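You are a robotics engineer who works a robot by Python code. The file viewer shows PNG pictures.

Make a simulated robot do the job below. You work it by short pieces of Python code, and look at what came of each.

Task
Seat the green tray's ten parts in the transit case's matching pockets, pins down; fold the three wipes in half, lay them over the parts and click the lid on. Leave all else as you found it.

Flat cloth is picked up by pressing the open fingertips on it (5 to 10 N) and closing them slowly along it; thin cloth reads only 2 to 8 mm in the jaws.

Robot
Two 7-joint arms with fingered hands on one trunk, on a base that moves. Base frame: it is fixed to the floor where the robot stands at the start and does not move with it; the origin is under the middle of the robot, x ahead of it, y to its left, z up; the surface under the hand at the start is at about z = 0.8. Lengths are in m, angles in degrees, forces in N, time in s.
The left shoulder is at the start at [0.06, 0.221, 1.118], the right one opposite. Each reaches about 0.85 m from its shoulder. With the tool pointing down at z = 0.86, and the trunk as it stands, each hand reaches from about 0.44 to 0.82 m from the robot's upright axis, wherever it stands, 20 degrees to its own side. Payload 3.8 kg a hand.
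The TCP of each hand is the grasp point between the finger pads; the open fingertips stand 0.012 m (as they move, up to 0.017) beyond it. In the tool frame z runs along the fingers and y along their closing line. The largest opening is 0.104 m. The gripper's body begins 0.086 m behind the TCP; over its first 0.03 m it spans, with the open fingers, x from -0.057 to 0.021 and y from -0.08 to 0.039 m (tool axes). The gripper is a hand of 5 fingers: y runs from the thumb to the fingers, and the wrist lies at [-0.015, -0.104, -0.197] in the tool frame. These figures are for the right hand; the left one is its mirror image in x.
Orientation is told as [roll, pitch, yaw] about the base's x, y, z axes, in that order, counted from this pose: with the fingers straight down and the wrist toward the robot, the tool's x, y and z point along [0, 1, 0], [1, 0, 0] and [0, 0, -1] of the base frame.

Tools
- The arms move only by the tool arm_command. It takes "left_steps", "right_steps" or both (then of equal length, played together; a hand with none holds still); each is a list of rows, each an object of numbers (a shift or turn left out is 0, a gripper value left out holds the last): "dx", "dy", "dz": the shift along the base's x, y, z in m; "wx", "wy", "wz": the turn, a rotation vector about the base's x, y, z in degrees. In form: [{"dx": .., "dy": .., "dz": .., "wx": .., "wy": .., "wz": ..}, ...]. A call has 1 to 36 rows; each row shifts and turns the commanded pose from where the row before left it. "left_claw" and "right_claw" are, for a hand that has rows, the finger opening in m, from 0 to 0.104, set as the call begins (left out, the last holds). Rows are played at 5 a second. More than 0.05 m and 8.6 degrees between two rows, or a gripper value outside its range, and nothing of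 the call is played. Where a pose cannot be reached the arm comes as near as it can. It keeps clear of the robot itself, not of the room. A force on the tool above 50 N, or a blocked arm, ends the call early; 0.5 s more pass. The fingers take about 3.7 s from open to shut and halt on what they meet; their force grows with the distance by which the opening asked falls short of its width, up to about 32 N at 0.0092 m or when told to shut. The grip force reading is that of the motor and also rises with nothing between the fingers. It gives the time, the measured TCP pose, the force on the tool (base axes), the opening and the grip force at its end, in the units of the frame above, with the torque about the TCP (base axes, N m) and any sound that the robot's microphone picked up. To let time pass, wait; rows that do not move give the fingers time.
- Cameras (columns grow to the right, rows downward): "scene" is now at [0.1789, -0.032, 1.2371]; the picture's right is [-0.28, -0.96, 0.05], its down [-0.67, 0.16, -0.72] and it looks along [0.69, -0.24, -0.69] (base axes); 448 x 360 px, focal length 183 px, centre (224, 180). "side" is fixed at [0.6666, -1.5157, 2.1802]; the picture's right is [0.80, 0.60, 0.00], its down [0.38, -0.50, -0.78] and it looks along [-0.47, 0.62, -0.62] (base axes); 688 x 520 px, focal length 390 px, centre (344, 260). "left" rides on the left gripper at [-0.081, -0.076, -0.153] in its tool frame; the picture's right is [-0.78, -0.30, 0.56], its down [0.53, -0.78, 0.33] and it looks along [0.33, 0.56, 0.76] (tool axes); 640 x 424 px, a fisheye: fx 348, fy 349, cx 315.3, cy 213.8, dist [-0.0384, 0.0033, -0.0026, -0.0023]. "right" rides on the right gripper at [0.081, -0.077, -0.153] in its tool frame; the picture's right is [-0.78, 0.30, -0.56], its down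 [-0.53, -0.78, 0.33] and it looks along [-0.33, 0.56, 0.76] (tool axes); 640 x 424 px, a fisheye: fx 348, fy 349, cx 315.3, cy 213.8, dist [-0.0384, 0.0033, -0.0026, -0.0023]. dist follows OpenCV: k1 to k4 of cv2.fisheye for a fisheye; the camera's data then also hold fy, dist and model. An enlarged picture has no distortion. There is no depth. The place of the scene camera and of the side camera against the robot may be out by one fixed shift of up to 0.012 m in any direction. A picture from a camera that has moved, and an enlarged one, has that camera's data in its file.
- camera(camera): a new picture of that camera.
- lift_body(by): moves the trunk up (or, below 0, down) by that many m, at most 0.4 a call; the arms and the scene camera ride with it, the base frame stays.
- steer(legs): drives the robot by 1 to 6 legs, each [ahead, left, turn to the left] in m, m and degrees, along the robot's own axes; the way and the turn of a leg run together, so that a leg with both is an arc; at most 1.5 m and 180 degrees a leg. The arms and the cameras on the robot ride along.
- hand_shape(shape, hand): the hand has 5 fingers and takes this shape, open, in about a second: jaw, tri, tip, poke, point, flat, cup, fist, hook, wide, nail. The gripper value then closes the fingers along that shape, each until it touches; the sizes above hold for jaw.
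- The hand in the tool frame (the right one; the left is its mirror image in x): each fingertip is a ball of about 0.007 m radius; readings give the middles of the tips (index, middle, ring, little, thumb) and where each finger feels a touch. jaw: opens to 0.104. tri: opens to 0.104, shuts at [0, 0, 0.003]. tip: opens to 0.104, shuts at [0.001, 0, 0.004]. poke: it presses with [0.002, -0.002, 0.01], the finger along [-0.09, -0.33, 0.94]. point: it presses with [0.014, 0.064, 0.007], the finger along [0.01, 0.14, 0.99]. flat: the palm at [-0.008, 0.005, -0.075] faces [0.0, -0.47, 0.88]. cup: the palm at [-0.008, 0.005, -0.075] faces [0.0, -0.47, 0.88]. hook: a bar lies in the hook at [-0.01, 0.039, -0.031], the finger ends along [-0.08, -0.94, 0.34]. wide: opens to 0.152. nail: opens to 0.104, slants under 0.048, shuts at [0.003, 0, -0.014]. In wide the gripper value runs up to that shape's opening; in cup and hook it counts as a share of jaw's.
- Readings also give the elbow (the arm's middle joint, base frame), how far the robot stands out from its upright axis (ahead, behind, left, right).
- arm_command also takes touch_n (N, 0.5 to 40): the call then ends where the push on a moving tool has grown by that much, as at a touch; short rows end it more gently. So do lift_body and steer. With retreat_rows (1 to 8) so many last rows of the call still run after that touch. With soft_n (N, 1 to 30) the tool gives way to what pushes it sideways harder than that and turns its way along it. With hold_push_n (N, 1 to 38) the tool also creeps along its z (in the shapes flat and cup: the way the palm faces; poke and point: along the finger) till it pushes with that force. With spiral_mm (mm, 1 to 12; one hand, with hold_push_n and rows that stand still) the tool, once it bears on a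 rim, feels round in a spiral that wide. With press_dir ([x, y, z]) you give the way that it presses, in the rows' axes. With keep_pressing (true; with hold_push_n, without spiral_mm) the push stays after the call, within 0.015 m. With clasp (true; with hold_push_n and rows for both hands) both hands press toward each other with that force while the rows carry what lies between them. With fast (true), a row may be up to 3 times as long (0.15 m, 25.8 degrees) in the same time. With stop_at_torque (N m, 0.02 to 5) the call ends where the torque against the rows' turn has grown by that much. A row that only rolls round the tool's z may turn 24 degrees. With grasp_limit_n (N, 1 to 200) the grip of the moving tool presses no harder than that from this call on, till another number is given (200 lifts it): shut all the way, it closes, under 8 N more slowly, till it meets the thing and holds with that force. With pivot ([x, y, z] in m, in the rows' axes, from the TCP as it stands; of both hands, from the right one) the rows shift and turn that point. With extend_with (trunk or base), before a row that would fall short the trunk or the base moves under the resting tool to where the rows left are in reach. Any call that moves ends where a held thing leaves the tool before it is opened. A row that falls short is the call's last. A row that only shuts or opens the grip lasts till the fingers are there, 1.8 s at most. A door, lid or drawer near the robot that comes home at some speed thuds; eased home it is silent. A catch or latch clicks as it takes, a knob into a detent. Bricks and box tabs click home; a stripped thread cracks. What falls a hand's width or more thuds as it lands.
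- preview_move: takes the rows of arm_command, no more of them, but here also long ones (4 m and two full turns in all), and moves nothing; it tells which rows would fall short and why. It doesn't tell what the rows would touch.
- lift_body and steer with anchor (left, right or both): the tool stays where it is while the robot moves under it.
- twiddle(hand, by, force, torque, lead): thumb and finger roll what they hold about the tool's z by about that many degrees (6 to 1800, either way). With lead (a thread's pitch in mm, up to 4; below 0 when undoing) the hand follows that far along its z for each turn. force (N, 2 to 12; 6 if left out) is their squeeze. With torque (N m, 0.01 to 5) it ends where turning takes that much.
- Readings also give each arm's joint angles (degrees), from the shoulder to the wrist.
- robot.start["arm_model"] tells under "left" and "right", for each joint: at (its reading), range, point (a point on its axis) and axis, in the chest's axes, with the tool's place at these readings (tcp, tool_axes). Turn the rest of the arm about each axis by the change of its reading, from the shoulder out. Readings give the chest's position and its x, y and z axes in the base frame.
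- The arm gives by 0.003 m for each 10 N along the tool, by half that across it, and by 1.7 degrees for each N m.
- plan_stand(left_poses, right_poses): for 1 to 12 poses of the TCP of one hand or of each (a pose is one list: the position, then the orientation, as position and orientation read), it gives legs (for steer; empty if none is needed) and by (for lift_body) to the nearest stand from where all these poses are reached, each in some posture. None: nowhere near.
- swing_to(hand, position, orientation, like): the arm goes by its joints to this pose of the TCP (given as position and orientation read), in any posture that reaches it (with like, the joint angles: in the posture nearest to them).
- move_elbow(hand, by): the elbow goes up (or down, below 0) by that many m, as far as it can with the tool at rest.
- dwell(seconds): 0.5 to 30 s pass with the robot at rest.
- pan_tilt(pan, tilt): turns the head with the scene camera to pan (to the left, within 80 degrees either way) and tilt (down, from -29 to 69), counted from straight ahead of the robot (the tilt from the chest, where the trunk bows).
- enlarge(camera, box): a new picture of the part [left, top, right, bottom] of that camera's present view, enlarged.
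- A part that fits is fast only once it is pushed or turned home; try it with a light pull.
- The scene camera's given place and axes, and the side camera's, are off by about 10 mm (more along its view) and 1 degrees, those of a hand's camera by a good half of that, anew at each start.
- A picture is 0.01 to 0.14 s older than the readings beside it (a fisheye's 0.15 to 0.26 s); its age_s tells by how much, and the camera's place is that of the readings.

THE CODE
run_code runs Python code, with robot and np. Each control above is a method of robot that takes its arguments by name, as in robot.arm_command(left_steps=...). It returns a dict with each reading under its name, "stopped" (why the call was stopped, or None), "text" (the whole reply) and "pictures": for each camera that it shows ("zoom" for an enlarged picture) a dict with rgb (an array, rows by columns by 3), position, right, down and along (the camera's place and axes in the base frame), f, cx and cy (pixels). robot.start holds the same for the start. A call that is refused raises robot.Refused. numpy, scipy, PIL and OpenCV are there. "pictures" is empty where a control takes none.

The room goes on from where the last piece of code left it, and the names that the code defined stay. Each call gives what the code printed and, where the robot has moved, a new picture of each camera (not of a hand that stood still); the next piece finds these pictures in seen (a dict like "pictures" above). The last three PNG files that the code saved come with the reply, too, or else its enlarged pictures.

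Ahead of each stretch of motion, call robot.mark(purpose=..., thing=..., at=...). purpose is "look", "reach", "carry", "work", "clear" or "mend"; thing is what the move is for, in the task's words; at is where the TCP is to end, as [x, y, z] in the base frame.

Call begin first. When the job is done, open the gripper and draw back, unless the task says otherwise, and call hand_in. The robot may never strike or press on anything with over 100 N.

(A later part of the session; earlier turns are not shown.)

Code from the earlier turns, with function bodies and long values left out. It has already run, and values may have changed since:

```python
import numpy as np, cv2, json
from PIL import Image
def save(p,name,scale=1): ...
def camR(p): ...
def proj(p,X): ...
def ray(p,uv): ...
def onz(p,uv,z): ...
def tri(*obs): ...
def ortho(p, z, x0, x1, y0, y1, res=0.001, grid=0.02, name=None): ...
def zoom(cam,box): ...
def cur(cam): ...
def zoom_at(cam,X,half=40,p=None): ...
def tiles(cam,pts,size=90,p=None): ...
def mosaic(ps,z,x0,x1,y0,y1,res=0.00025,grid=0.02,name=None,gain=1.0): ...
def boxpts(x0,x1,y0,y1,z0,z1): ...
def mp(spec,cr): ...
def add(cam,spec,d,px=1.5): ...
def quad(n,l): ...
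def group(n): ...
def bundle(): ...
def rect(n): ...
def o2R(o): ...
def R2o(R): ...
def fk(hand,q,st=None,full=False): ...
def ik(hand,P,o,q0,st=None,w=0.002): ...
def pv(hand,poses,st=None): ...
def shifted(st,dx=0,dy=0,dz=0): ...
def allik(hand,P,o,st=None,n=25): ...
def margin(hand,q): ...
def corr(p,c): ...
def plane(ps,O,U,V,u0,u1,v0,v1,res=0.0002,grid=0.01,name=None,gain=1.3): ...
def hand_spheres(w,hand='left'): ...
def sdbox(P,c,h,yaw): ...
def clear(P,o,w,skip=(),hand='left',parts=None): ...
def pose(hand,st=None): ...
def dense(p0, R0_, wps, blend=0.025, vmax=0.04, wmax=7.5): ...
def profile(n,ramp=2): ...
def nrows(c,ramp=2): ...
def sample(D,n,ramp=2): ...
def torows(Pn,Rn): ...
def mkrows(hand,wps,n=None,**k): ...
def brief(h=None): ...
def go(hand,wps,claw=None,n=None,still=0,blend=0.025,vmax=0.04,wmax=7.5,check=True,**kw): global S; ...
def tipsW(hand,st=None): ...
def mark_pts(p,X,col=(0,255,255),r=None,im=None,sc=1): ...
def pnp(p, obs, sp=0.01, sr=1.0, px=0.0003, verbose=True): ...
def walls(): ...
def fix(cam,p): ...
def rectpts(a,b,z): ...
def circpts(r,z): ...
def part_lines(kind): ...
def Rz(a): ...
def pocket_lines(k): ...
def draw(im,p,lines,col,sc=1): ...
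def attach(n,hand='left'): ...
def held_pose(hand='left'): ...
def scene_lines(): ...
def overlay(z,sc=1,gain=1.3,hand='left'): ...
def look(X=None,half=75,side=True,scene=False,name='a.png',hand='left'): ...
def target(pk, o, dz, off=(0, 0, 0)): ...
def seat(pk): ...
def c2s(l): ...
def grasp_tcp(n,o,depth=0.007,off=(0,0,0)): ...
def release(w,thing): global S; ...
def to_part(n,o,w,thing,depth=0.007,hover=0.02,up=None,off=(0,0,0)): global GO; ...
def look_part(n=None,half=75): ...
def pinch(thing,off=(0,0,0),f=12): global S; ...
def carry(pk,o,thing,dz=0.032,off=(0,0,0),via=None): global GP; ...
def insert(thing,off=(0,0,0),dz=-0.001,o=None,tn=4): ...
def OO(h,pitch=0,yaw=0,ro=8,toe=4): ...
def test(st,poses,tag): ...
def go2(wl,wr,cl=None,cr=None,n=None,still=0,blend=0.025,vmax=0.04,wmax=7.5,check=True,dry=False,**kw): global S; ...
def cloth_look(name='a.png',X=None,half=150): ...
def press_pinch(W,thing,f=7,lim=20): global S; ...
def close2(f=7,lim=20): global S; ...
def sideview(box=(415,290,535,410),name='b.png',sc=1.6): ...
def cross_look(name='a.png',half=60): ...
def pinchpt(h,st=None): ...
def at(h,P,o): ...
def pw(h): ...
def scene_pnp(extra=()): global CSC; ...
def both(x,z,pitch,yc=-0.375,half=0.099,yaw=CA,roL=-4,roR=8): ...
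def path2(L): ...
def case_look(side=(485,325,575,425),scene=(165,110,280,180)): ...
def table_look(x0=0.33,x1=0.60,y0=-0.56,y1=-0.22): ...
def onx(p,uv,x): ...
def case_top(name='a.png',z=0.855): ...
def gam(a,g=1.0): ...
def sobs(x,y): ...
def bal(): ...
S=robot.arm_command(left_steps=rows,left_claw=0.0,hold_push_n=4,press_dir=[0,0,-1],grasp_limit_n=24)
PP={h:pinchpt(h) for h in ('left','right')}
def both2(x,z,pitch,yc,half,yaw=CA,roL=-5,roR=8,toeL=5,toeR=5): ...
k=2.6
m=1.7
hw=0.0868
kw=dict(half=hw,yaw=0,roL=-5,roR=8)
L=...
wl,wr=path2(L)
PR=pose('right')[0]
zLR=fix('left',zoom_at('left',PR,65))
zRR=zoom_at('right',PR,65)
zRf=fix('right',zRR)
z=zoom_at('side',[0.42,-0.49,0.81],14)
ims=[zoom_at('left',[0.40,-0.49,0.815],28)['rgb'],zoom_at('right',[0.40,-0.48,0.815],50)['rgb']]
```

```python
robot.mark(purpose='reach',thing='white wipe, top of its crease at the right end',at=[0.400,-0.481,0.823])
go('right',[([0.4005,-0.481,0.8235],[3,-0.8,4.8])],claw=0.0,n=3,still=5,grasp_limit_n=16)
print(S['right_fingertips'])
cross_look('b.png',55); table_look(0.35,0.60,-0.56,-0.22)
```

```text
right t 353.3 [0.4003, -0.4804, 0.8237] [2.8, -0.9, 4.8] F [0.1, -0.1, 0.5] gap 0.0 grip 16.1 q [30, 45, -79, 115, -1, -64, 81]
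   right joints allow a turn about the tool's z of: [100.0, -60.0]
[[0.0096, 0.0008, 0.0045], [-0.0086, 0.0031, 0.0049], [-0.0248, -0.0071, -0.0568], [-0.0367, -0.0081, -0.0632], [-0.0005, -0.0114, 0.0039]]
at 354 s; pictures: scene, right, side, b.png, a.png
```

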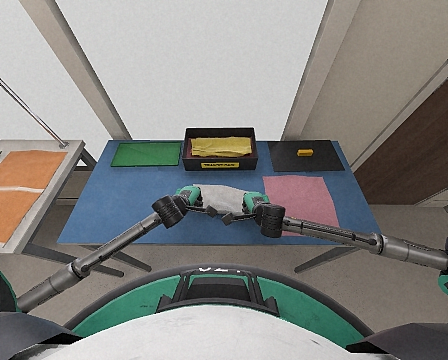

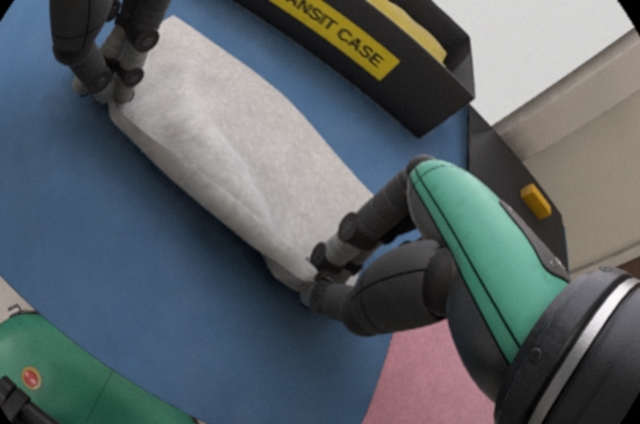

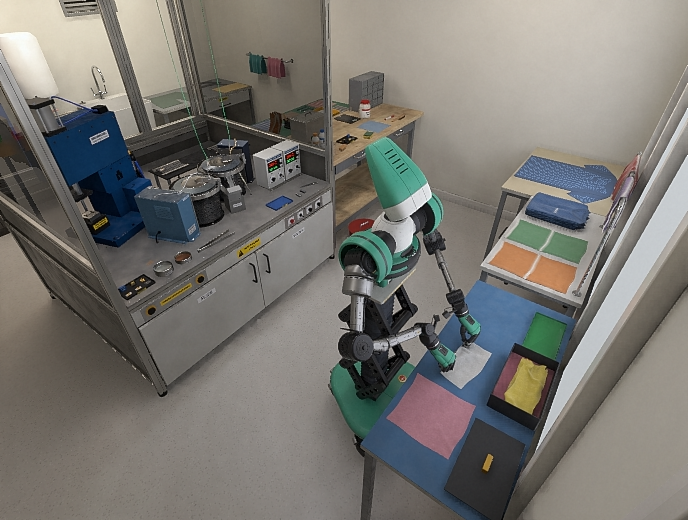

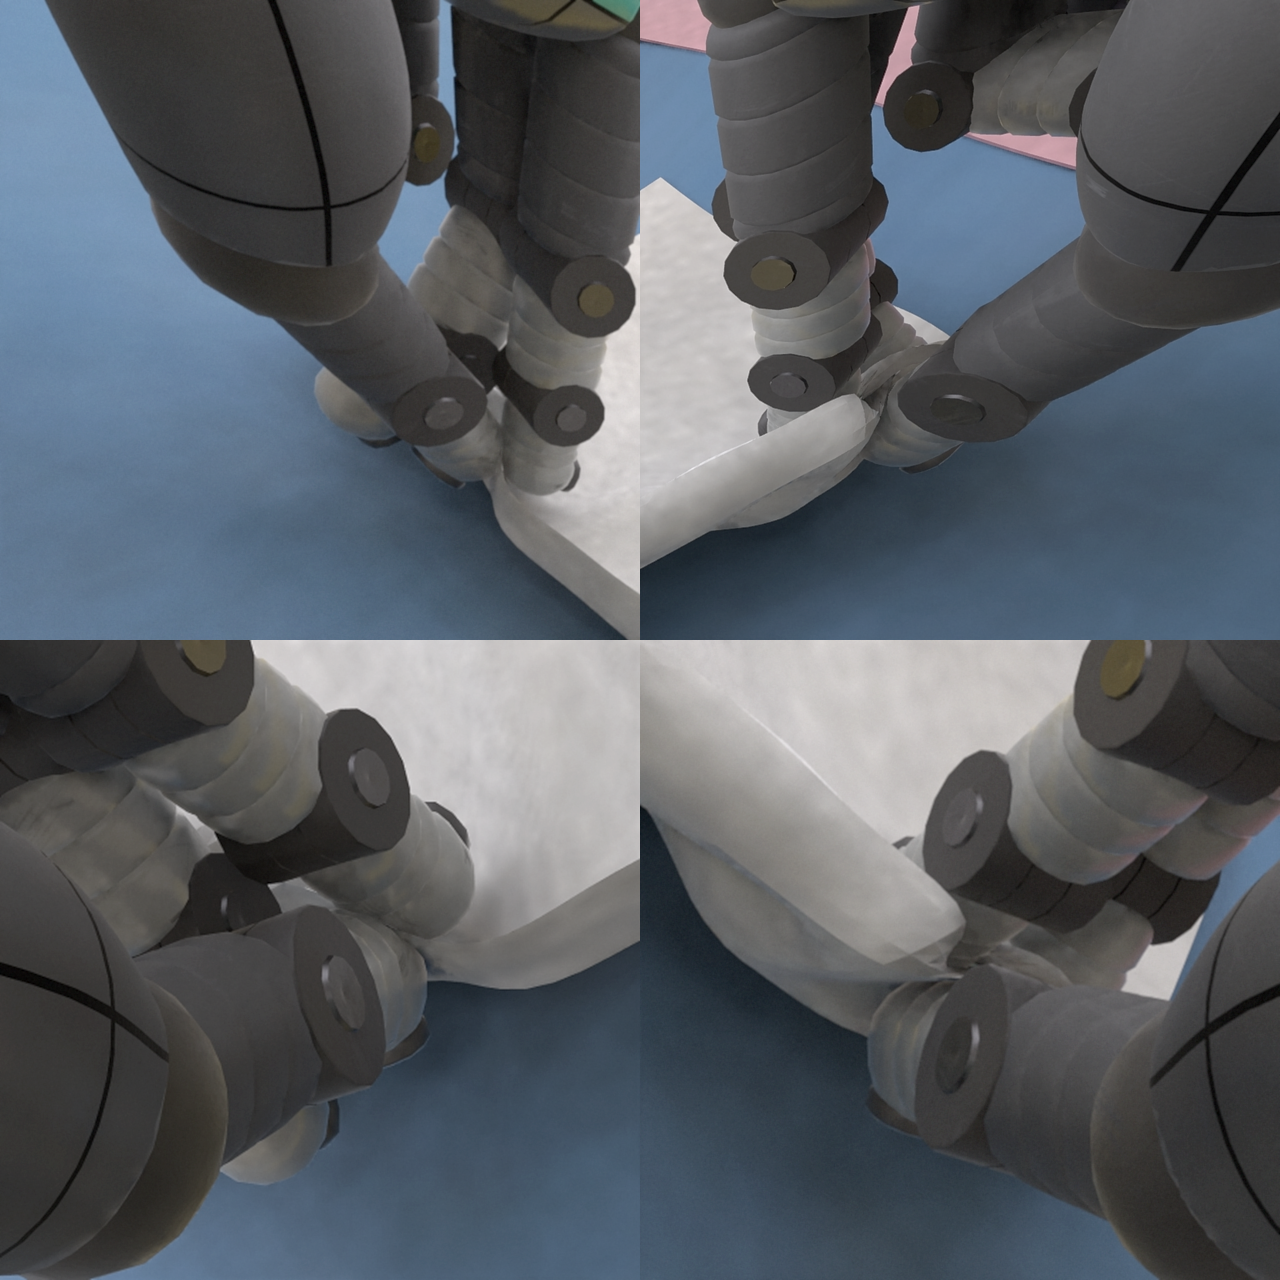

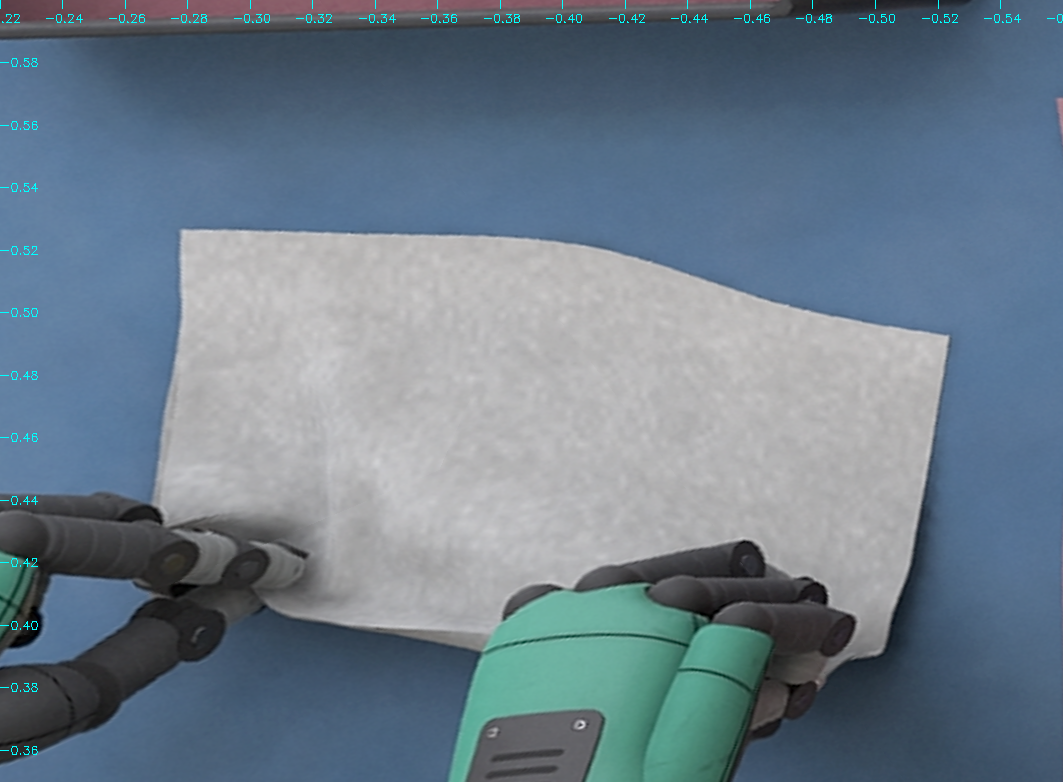

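```python
PP['right']=pinchpt('right'); pl,pr=pw('left'),pw('right'); hw=np.linalg.norm((pl-pr)[:2])/2-0.0005; print(pl,pr,hw)
robot.mark(purpose='carry',thing='folded white wipe to the transit case',at=[0.53,-0.39,1.025])
kw=dict(half=hw,roL=-5,roR=7)
L=[both2(0.412,0.85,-1,-0.394,hw,yaw=-4,roL=-5,roR=4,toeL=1,toeR=9),both2(0.45,0.935,-3,-0.393,yaw=0,**kw),both2(0.53,1.025,-7,-0.392,**kw)]
wl,wr=path2(L); go2(wl,wr,vmax=0.018)
case_look(side=(420,300,560,420),scene=(165,110,285,220))
zs=fix('scene',zoom('scene',(165,110,285,220))); zd=fix('side',zoom('side',(420,300,560,420)))
zl=fix('left',zoom('left',[250,100,600,400])); zr=fix('right',zoom('right',[40,100,390,400]))
print(S['left_fingertips'],S['right_fingertips'])
```

```text
[ 0.4123 -0.3078  0.8184] [ 0.3956 -0.4806  0.8193] 0.08627171579930983
left t 357.7 [0.5335, -0.3059, 1.0291] [-5.0, -6.7, -3.5] F [-0.5, 0.8, -0.4] gap 0.0 grip 24.2 q [26, 29, -35, 119, 16, -82, 43]
right t 357.7 [0.5367, -0.478, 1.0301] [6.9, -6.7, 6.3] F [0.0, -0.1, 0.4] gap 0.0 grip 15.6 q [52, 46, -65, 117, 30, -69, 63]
   left joints allow a turn about the tool's z of: [220.0, -70.0]
   right joints allow a turn about the tool's z of: [120.0, -210.0]
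[[-0.0103, 0.0052, 0.0051], [0.0113, -0.0119, -0.0034], [0.0243, -0.0054, -0.0646], [0.0373, -0.0064, -0.0695], [-0.0013, -0.0036, 0.002]] [[0.0047, 0.0039, 0.0052], [-0.0078, 0.001, 0.0049], [-0.0255, -0.004, -0.0657], [-0.0367, -0.0049, -0.0702], [0.0016, -0.0097, 0.0042]]
at 358 s; pictures: scene, right, left, side, a.png, b.png, c.png
```

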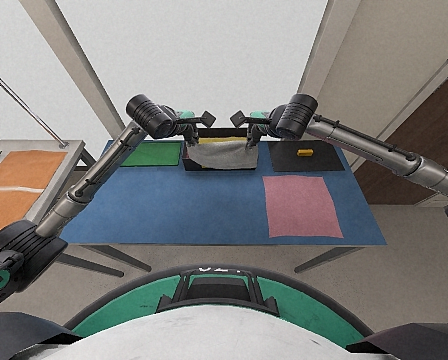

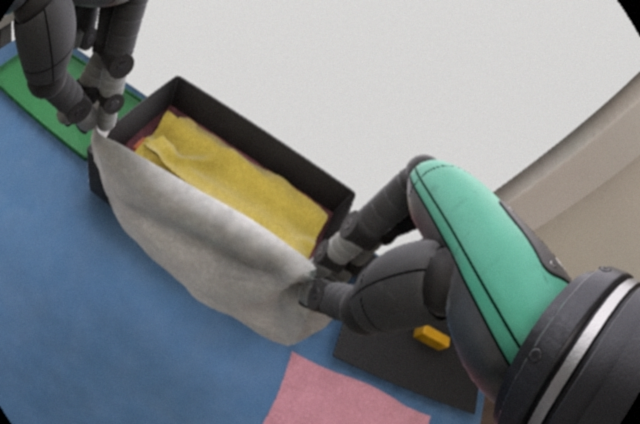

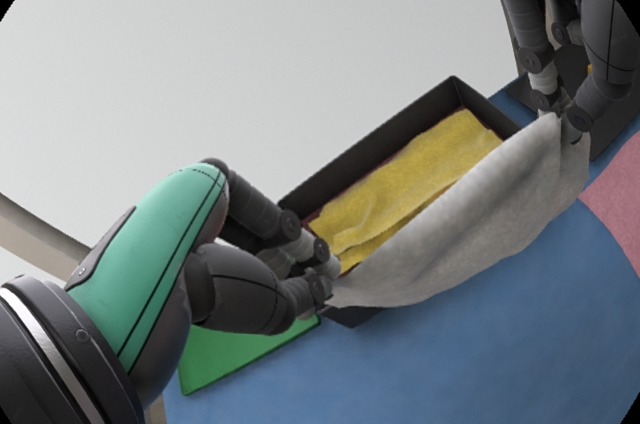

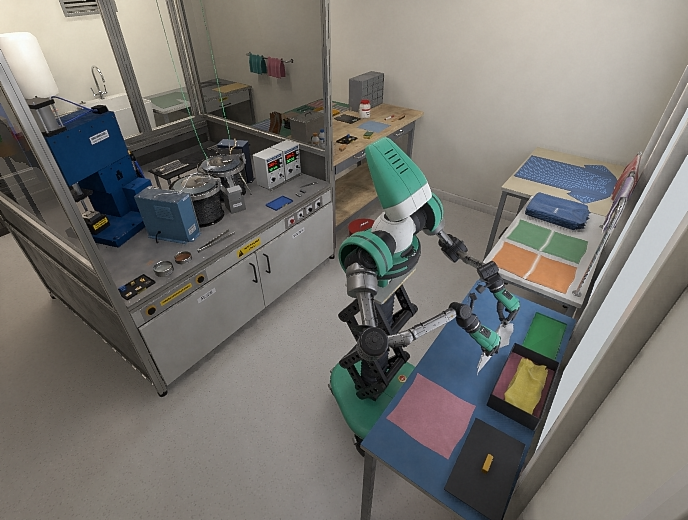

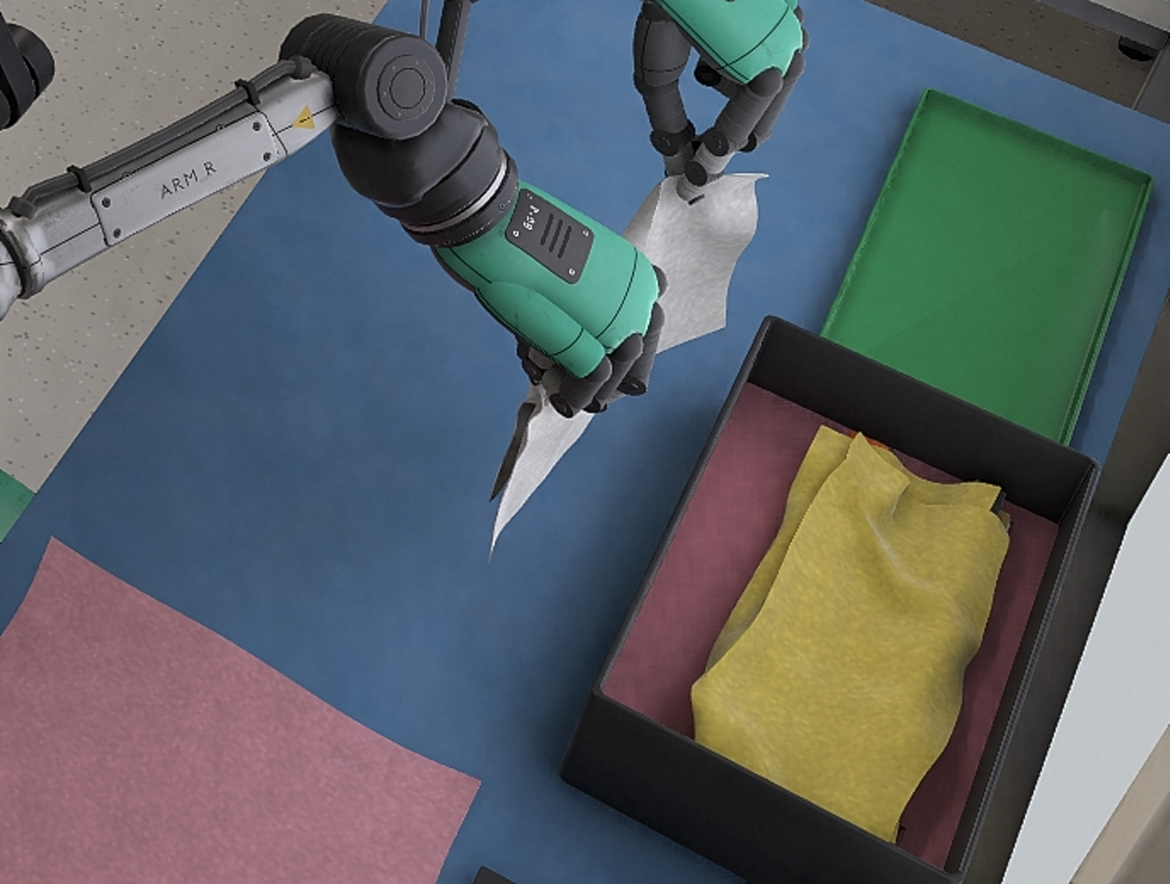

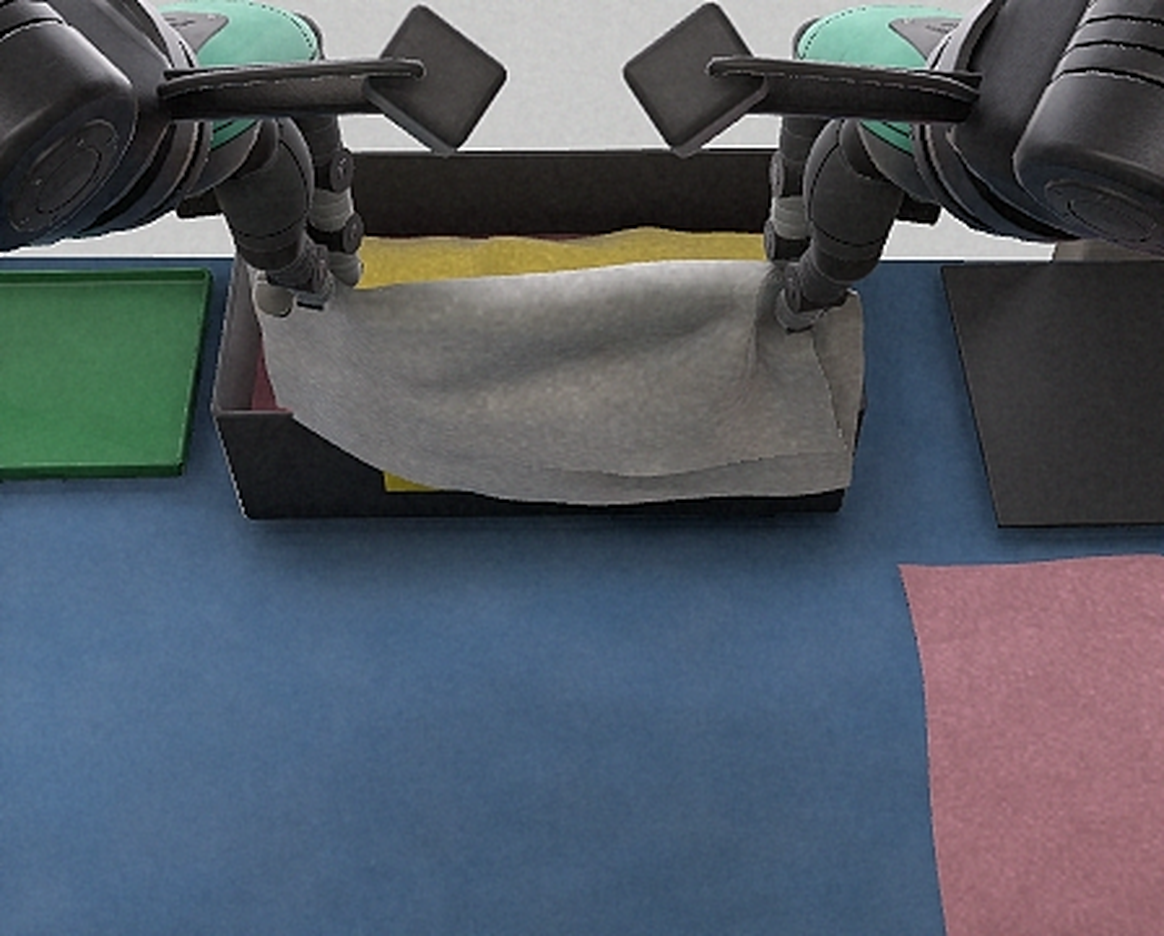

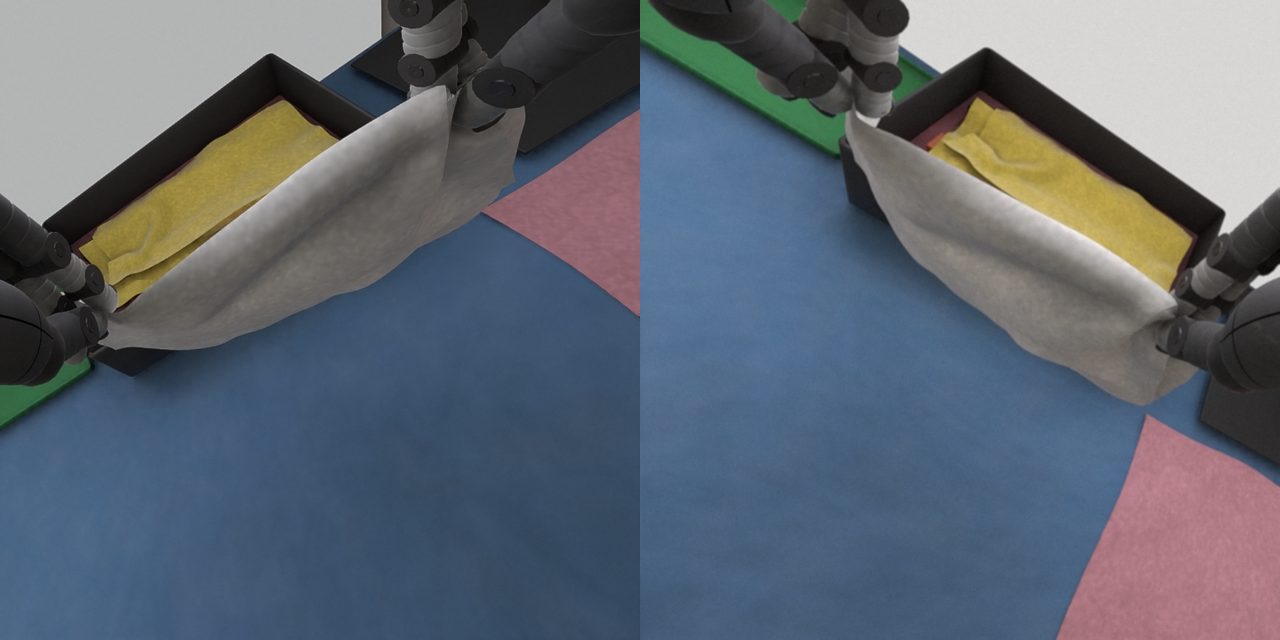

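```python
print('right near',tri((zs,(846/k,453/k)),(zd,(490/m,501/m)),(zl,(515,179))))
print('right far',tri((zs,(851/k,486/k)),(zd,(490/m,560/m))))
print('left near',tri((zs,(293/k,415/k)),(zl,(112,349))))
print('left far',tri((zs,(293/k,415/k)),(zd,(724/m,327/m))))
print('left top',tri((zs,(256/k,305/k)),(zd,(768/m,176/m))))
for uv in [(600,504),(600,473),(450,490)]: print(uv,onx(zs,(uv[0]/k,uv[1]/k),0.53).round(3))
z=zoom_at('scene',[0.53,-0.49,0.95],20); z2=zoom_at('scene',[0.54,-0.29,0.95],20)
Image.fromarray(np.hstack([z2['rgb'],z['rgb']])).resize((1600,643)).save('a.png')
```

```text
right near (array([ 0.5205, -0.5076,  0.9472]), array([0.0031, 0.0012, 0.0027]))
right far (array([ 0.53  , -0.514 ,  0.9124]), array([0.0018, 0.0018]))
left near (array([ 0.5713, -0.272 ,  0.9083]), array([0.0054, 0.0054]))
left far (array([ 0.5755, -0.2751,  0.8986]), array([0.0005, 0.0005]))
left top (array([ 0.5608, -0.2667,  0.9941]), array([0.0128, 0.0128]))
(600, 504) [ 0.53  -0.41   0.896]
(600, 473) [ 0.53  -0.41   0.917]
(450, 490) [ 0.53  -0.347  0.904]
at 358 s; pictures: a.png
```

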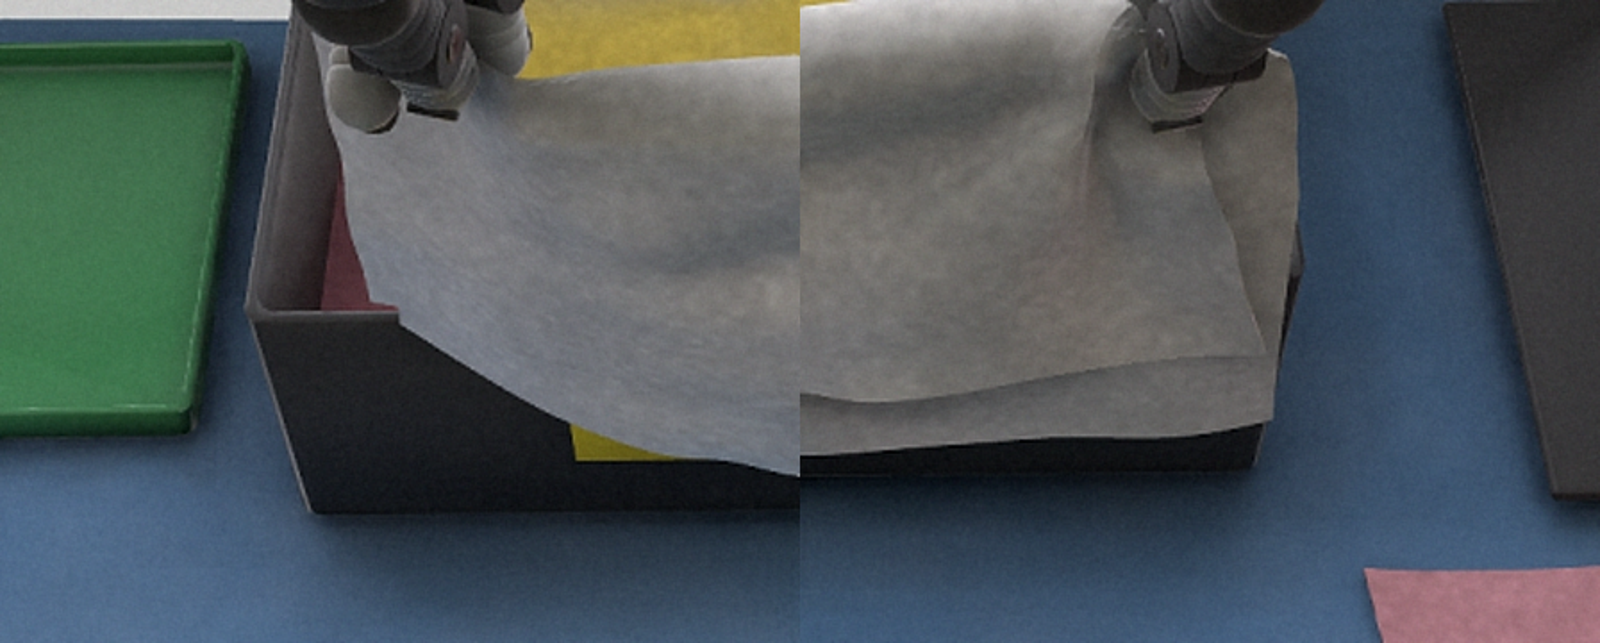

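```python
robot.mark(purpose='mend',thing='white wipe: even its right corners on the table',at=[0.42,-0.393,0.818])
kw=dict(half=hw,yaw=0,roL=-5,roR=7)
L=[both2(0.533,0.94,-5,-0.393,**kw),both2(0.525,0.912,-4,-0.393,**kw),both2(0.495,0.883,-4,-0.393,**kw),both2(0.455,0.847,-3,-0.393,**kw),both2(0.42,0.817,-1,-0.393,**kw)]
wl,wr=path2(L); go2(wl,wr,vmax=0.014,blend=0.012)
go('right',[([0.413,-0.481,0.826],[2,-0.5,5]),([0.409,-0.484,0.83],[1,0,6])],claw=0.05,n=8,still=1)
print(S['right_fingertips'])
cross_look('b.png',70); table_look(0.35,0.60,-0.56,-0.22)
```

```text
left t 362.5 [0.4262, -0.3066, 0.8203] [-4.9, -0.9, -5.0] F [-0.4, 0.5, 0.7] gap 0.0 grip 24.4 q [1, 33, -43, 111, -1, -58, 51]
right t 362.5 [0.4246, -0.4792, 0.8209] [7.5, -1.2, 5.4] F [0.5, -0.1, 1.3] gap 0.0 grip 15.9 q [29, 46, -76, 111, 3, -55, 79]
   left joints allow a turn about the tool's z of: [230.0, -90.0]
   right joints allow a turn about the tool's z of: [100.0, -50.0]
right t 364.4 [0.4086, -0.4852, 0.8299] [0.9, -0.1, 5.7] F [0.1, 0.0, 0.2] gap 0.0504 grip 0.2 q [30, 45, -77, 115, 2, -65, 76]
   right joints allow a turn about the tool's z of: [80.0, -60.0]
[[0.0084, 0.0321, 0.0035], [-0.0091, 0.0313, 0.0041], [-0.0245, -0.0068, -0.0551], [-0.0361, -0.0076, -0.0627], [0.0002, -0.0346, 0.003]]
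at 364 s; pictures: scene, right, left, side, b.png, a.png
```

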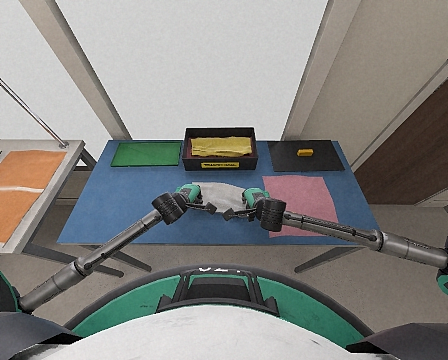

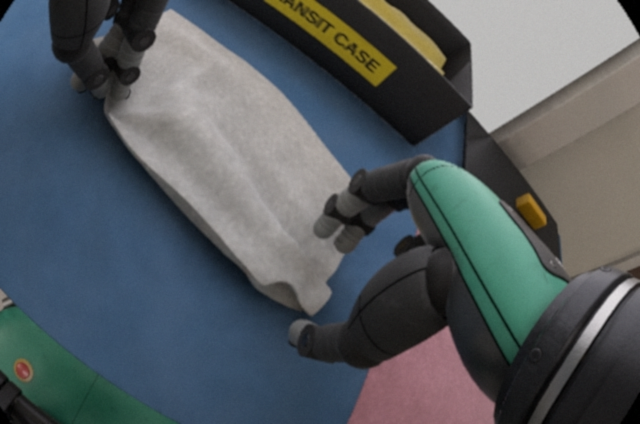

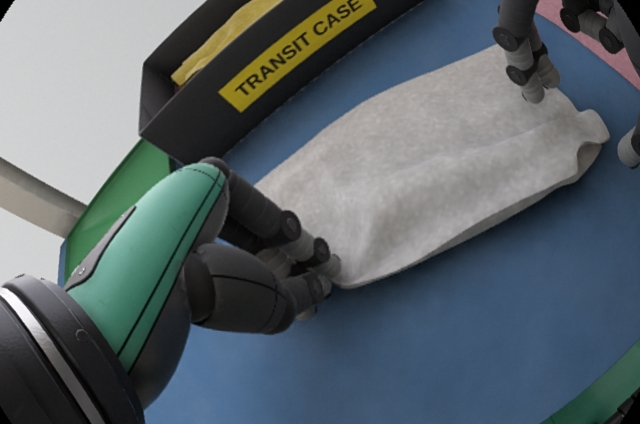

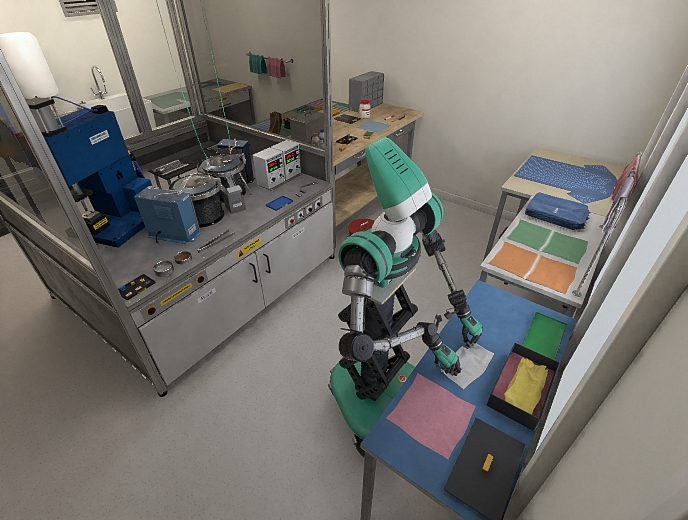

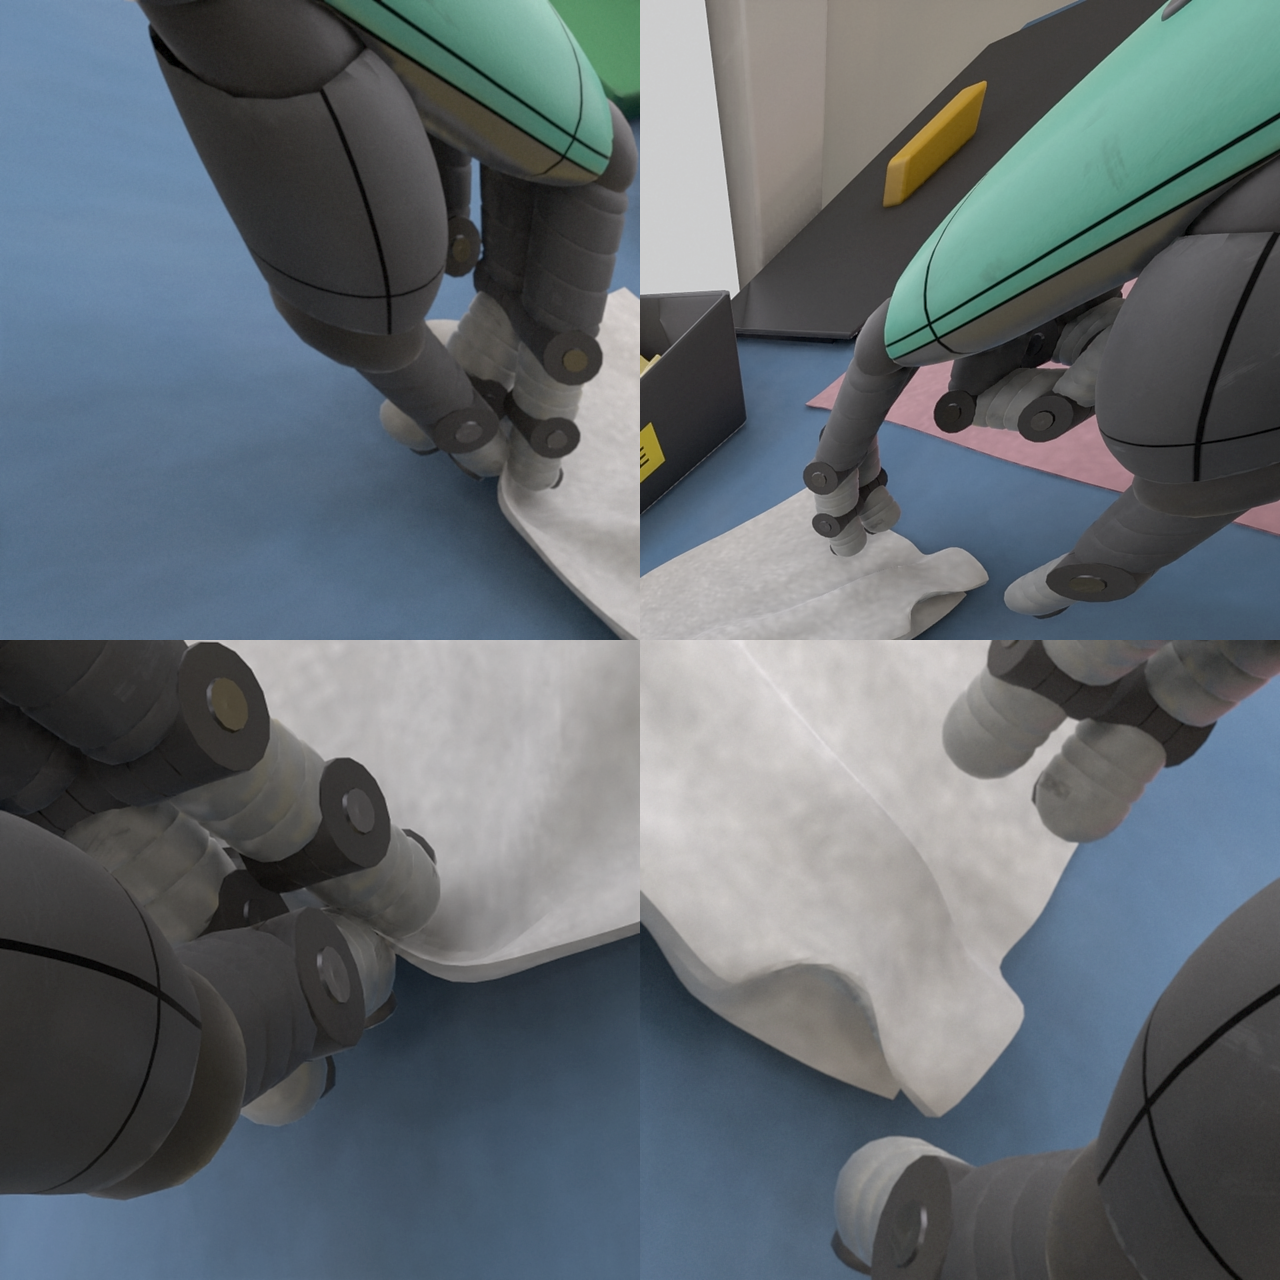

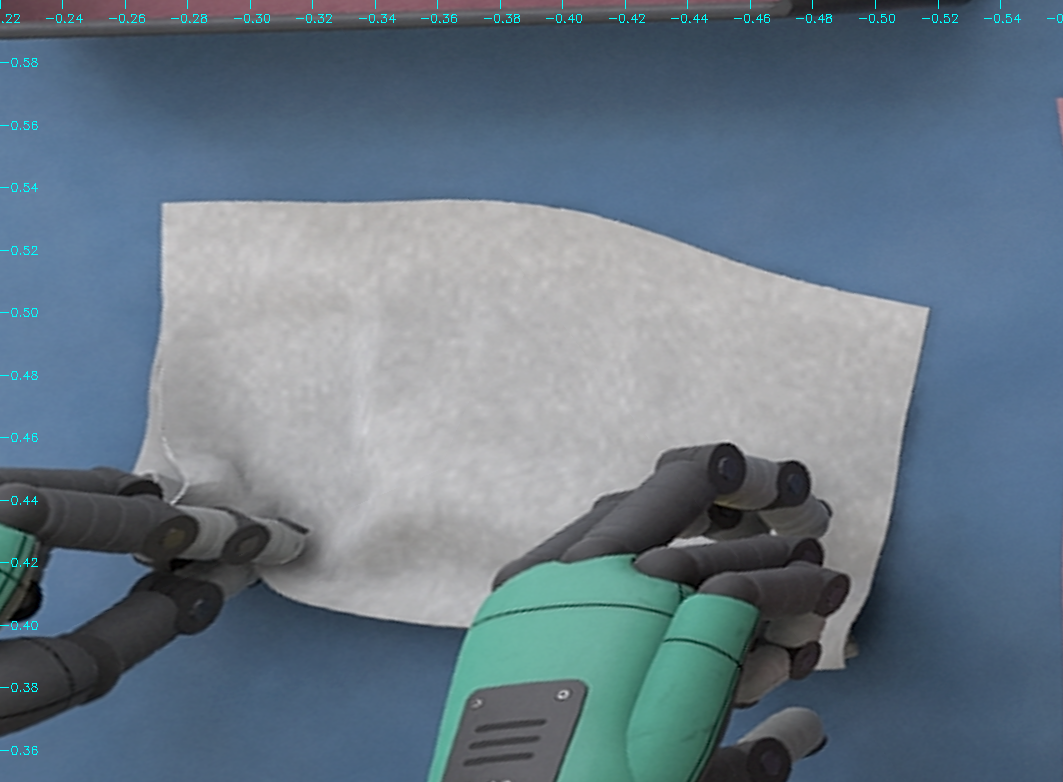

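```python
robot.mark(purpose='work',thing='white wipe: draw its top layer even and pinch the crease',at=[0.394,-0.474,0.816])
pl=pw('left')
go2([at('left',pl+[0,0,0.001],[-11,-1,-5])],[([0.4035,-0.475,0.826],[0,-0.5,6])],cr=0.031,n=4,still=1)
rows=mkrows('right',[([0.4035,-0.475,0.8165],[0,-0.5,6])],n=3)[0]+[{'dx':0.}]*3
S=robot.arm_command(right_steps=rows,hold_push_n=3.5,press_dir=[0,0,-1]); brief('right'); bal()
cross_look('b.png',55); table_look(0.35,0.60,-0.56,-0.22)
```

```text
left t 365.6 [0.4256, -0.3058, 0.821] [-11.1, -1.4, -5.0] F [-0.4, 0.5, 0.2] gap 0.0 grip 24.1 q [0, 36, -40, 111, 4, -51, 52]
right t 365.6 [0.4031, -0.4749, 0.8259] [0.1, 0.0, 6.3] F [0.1, 0.1, 0.4] gap 0.0305 grip 0.0 q [29, 43, -78, 114, 0, -66, 76]
   left joints allow a turn about the tool's z of: [50.0, -90.0]
   right joints allow a turn about the tool's z of: [80.0, -60.0]
right t 367.3 [0.4039, -0.4745, 0.8142] [-0.2, -1.0, 6.1] F [-0.1, -0.4, 3.6] gap 0.0291 grip 0.0 q [28, 42, -78, 112, -2, -65, 77]
   right joints allow a turn about the tool's z of: [100.0, -60.0]
left Fz 0.1 Fx 0.0 rx -0.0000 finger share 2.31 tips [[-0.0103, 0.0052, 0.0051], [0.0113, -0.0119, -0.0034], [0.0001, -0.0029, 0.0024]]
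right Fz 3.5 Fx -0.1 rx 0.0117 finger share 0.78 tips [[0.0087, 0.0221, 0.0042], [-0.0091, 0.0225, 0.0041], [0.0003, -0.0238, 0.0033]]
at 368 s; pictures: scene, right, left, side, b.png, a.png
```

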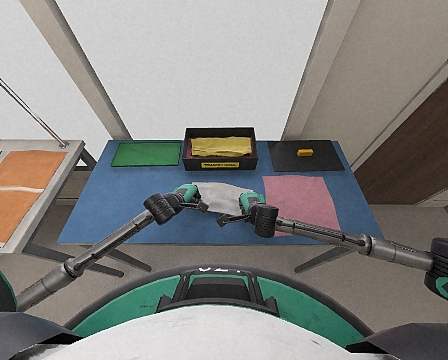

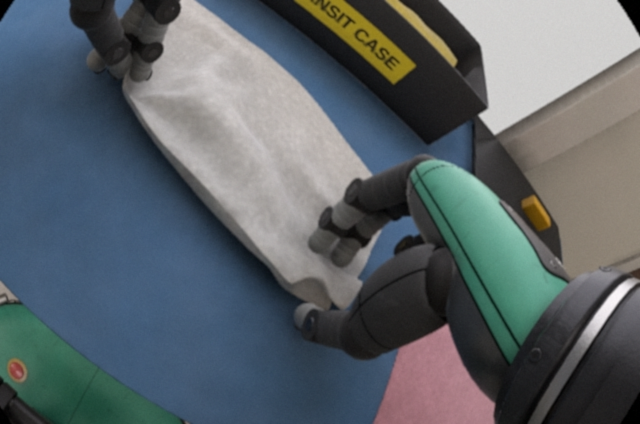

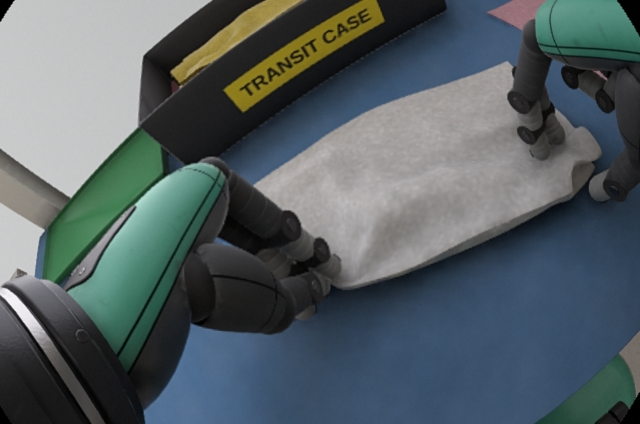

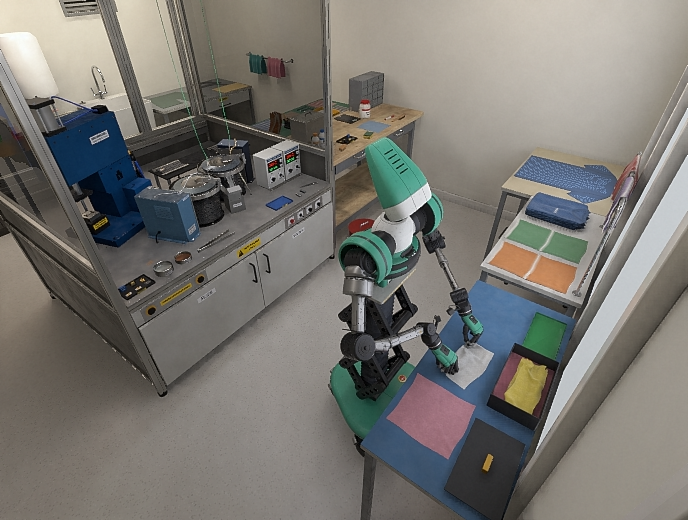

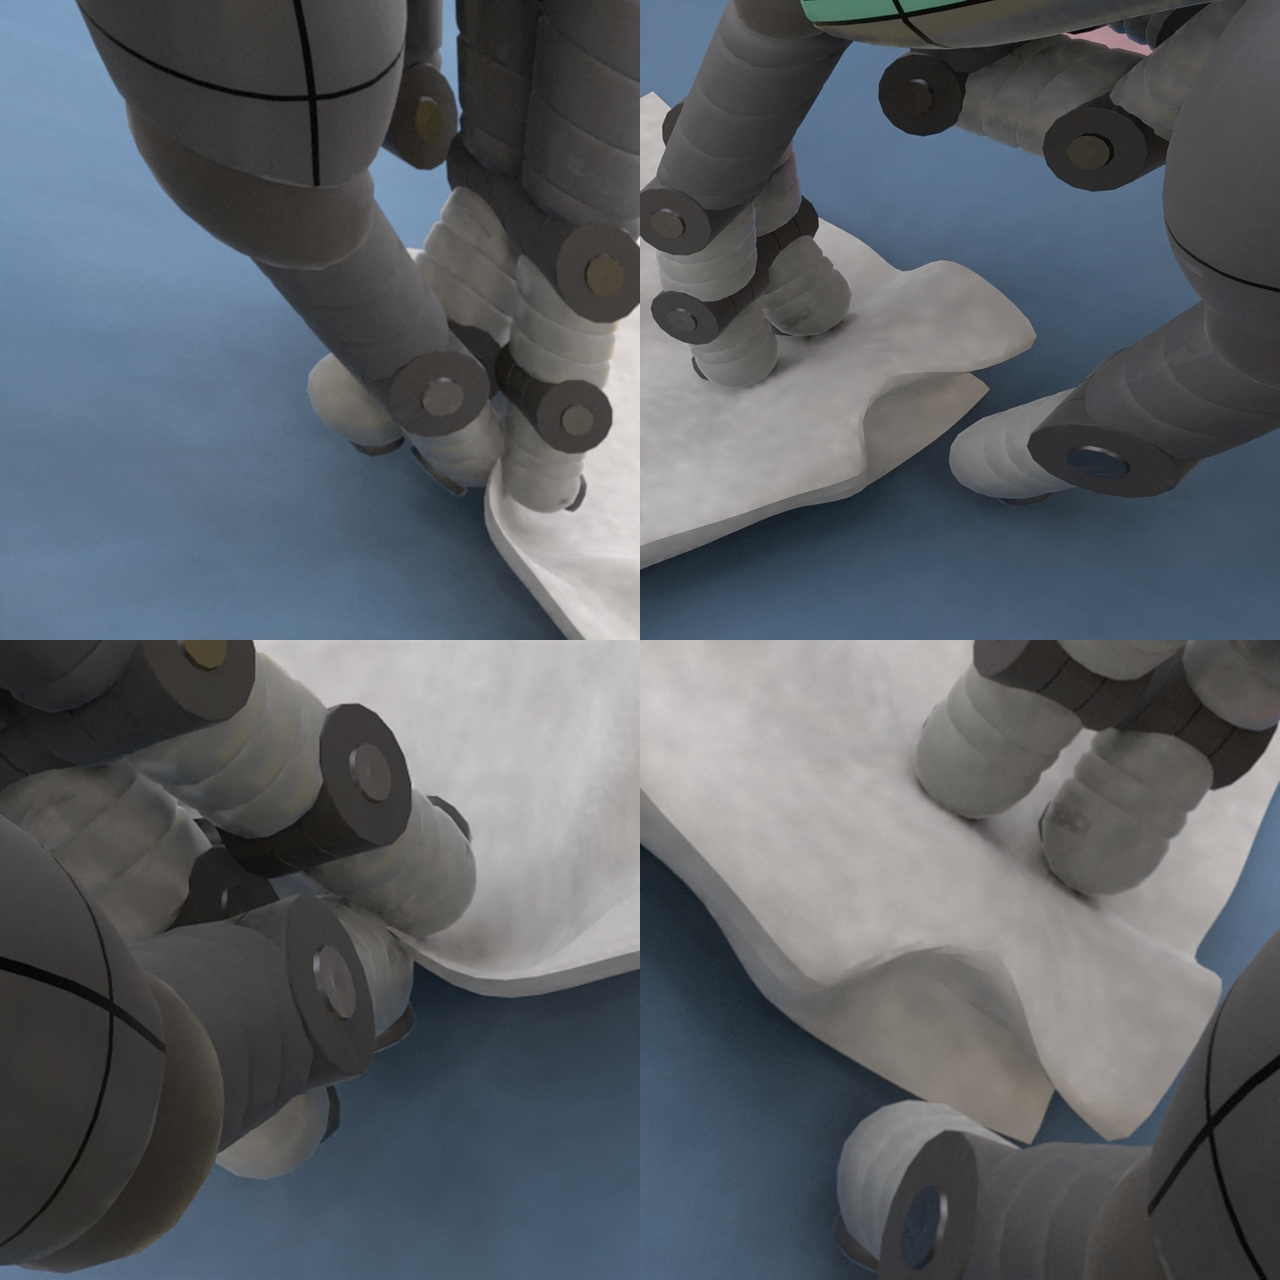

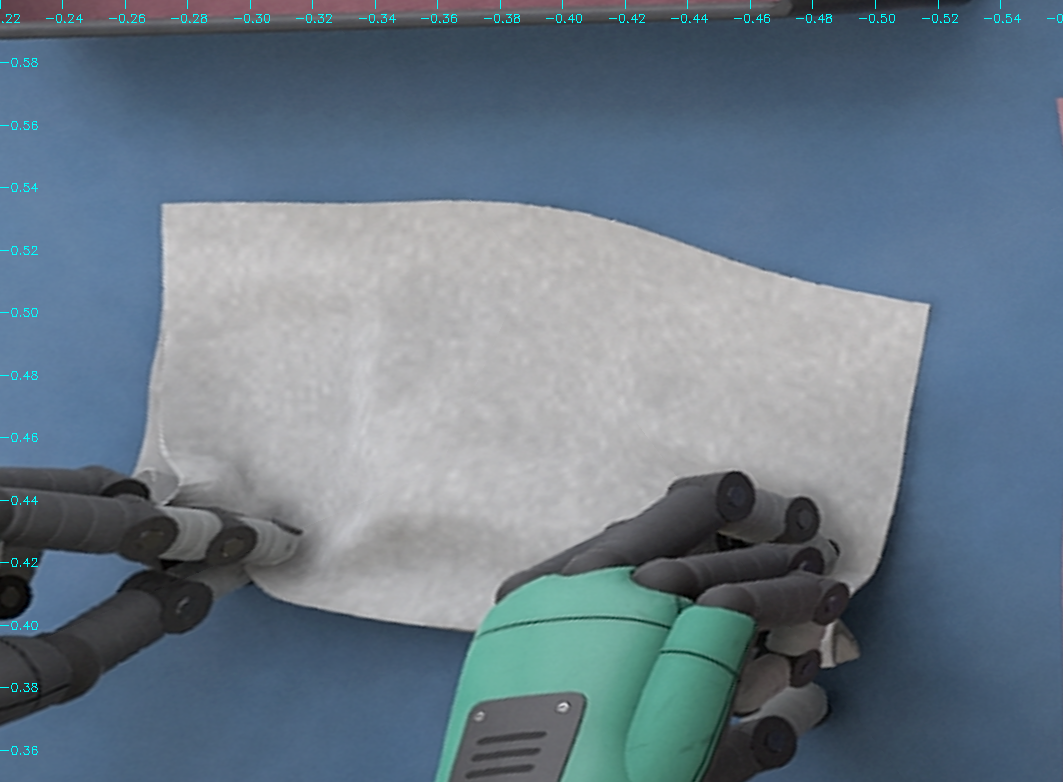

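```python
rows=[{'dx':-0.0014}]*6+[{'dx':0.}]*2
S=robot.arm_command(right_steps=rows,right_claw=0.0,hold_push_n=3,press_dir=[0,0,-1],grasp_limit_n=16); brief('right'); bal()
cross_look('b.png',55); table_look(0.35,0.60,-0.56,-0.22)
```

```text
right t 369.6 [0.3967, -0.4738, 0.8158] [-0.1, -1.1, 6.1] F [1.4, 1.2, 4.4] gap 0.0 grip 15.8 q [27, 42, -78, 113, -3, -66, 77]
   right joints allow a turn about the tool's z of: [100.0, -60.0]
left Fz 0.0 Fx -0.1 rx 0.0222 finger share 11.02 tips [[-0.0103, 0.0052, 0.0051], [0.0113, -0.0119, -0.0034], [0.0001, -0.0029, 0.0024]]
right Fz 4.3 Fx 1.4 rx -0.0013 finger share 0.68 tips [[0.0083, 0.0018, 0.0042], [-0.008, 0.0059, 0.005], [-0.0001, -0.0092, 0.0034]]
at 370 s; pictures: scene, right, side, b.png, a.png
```

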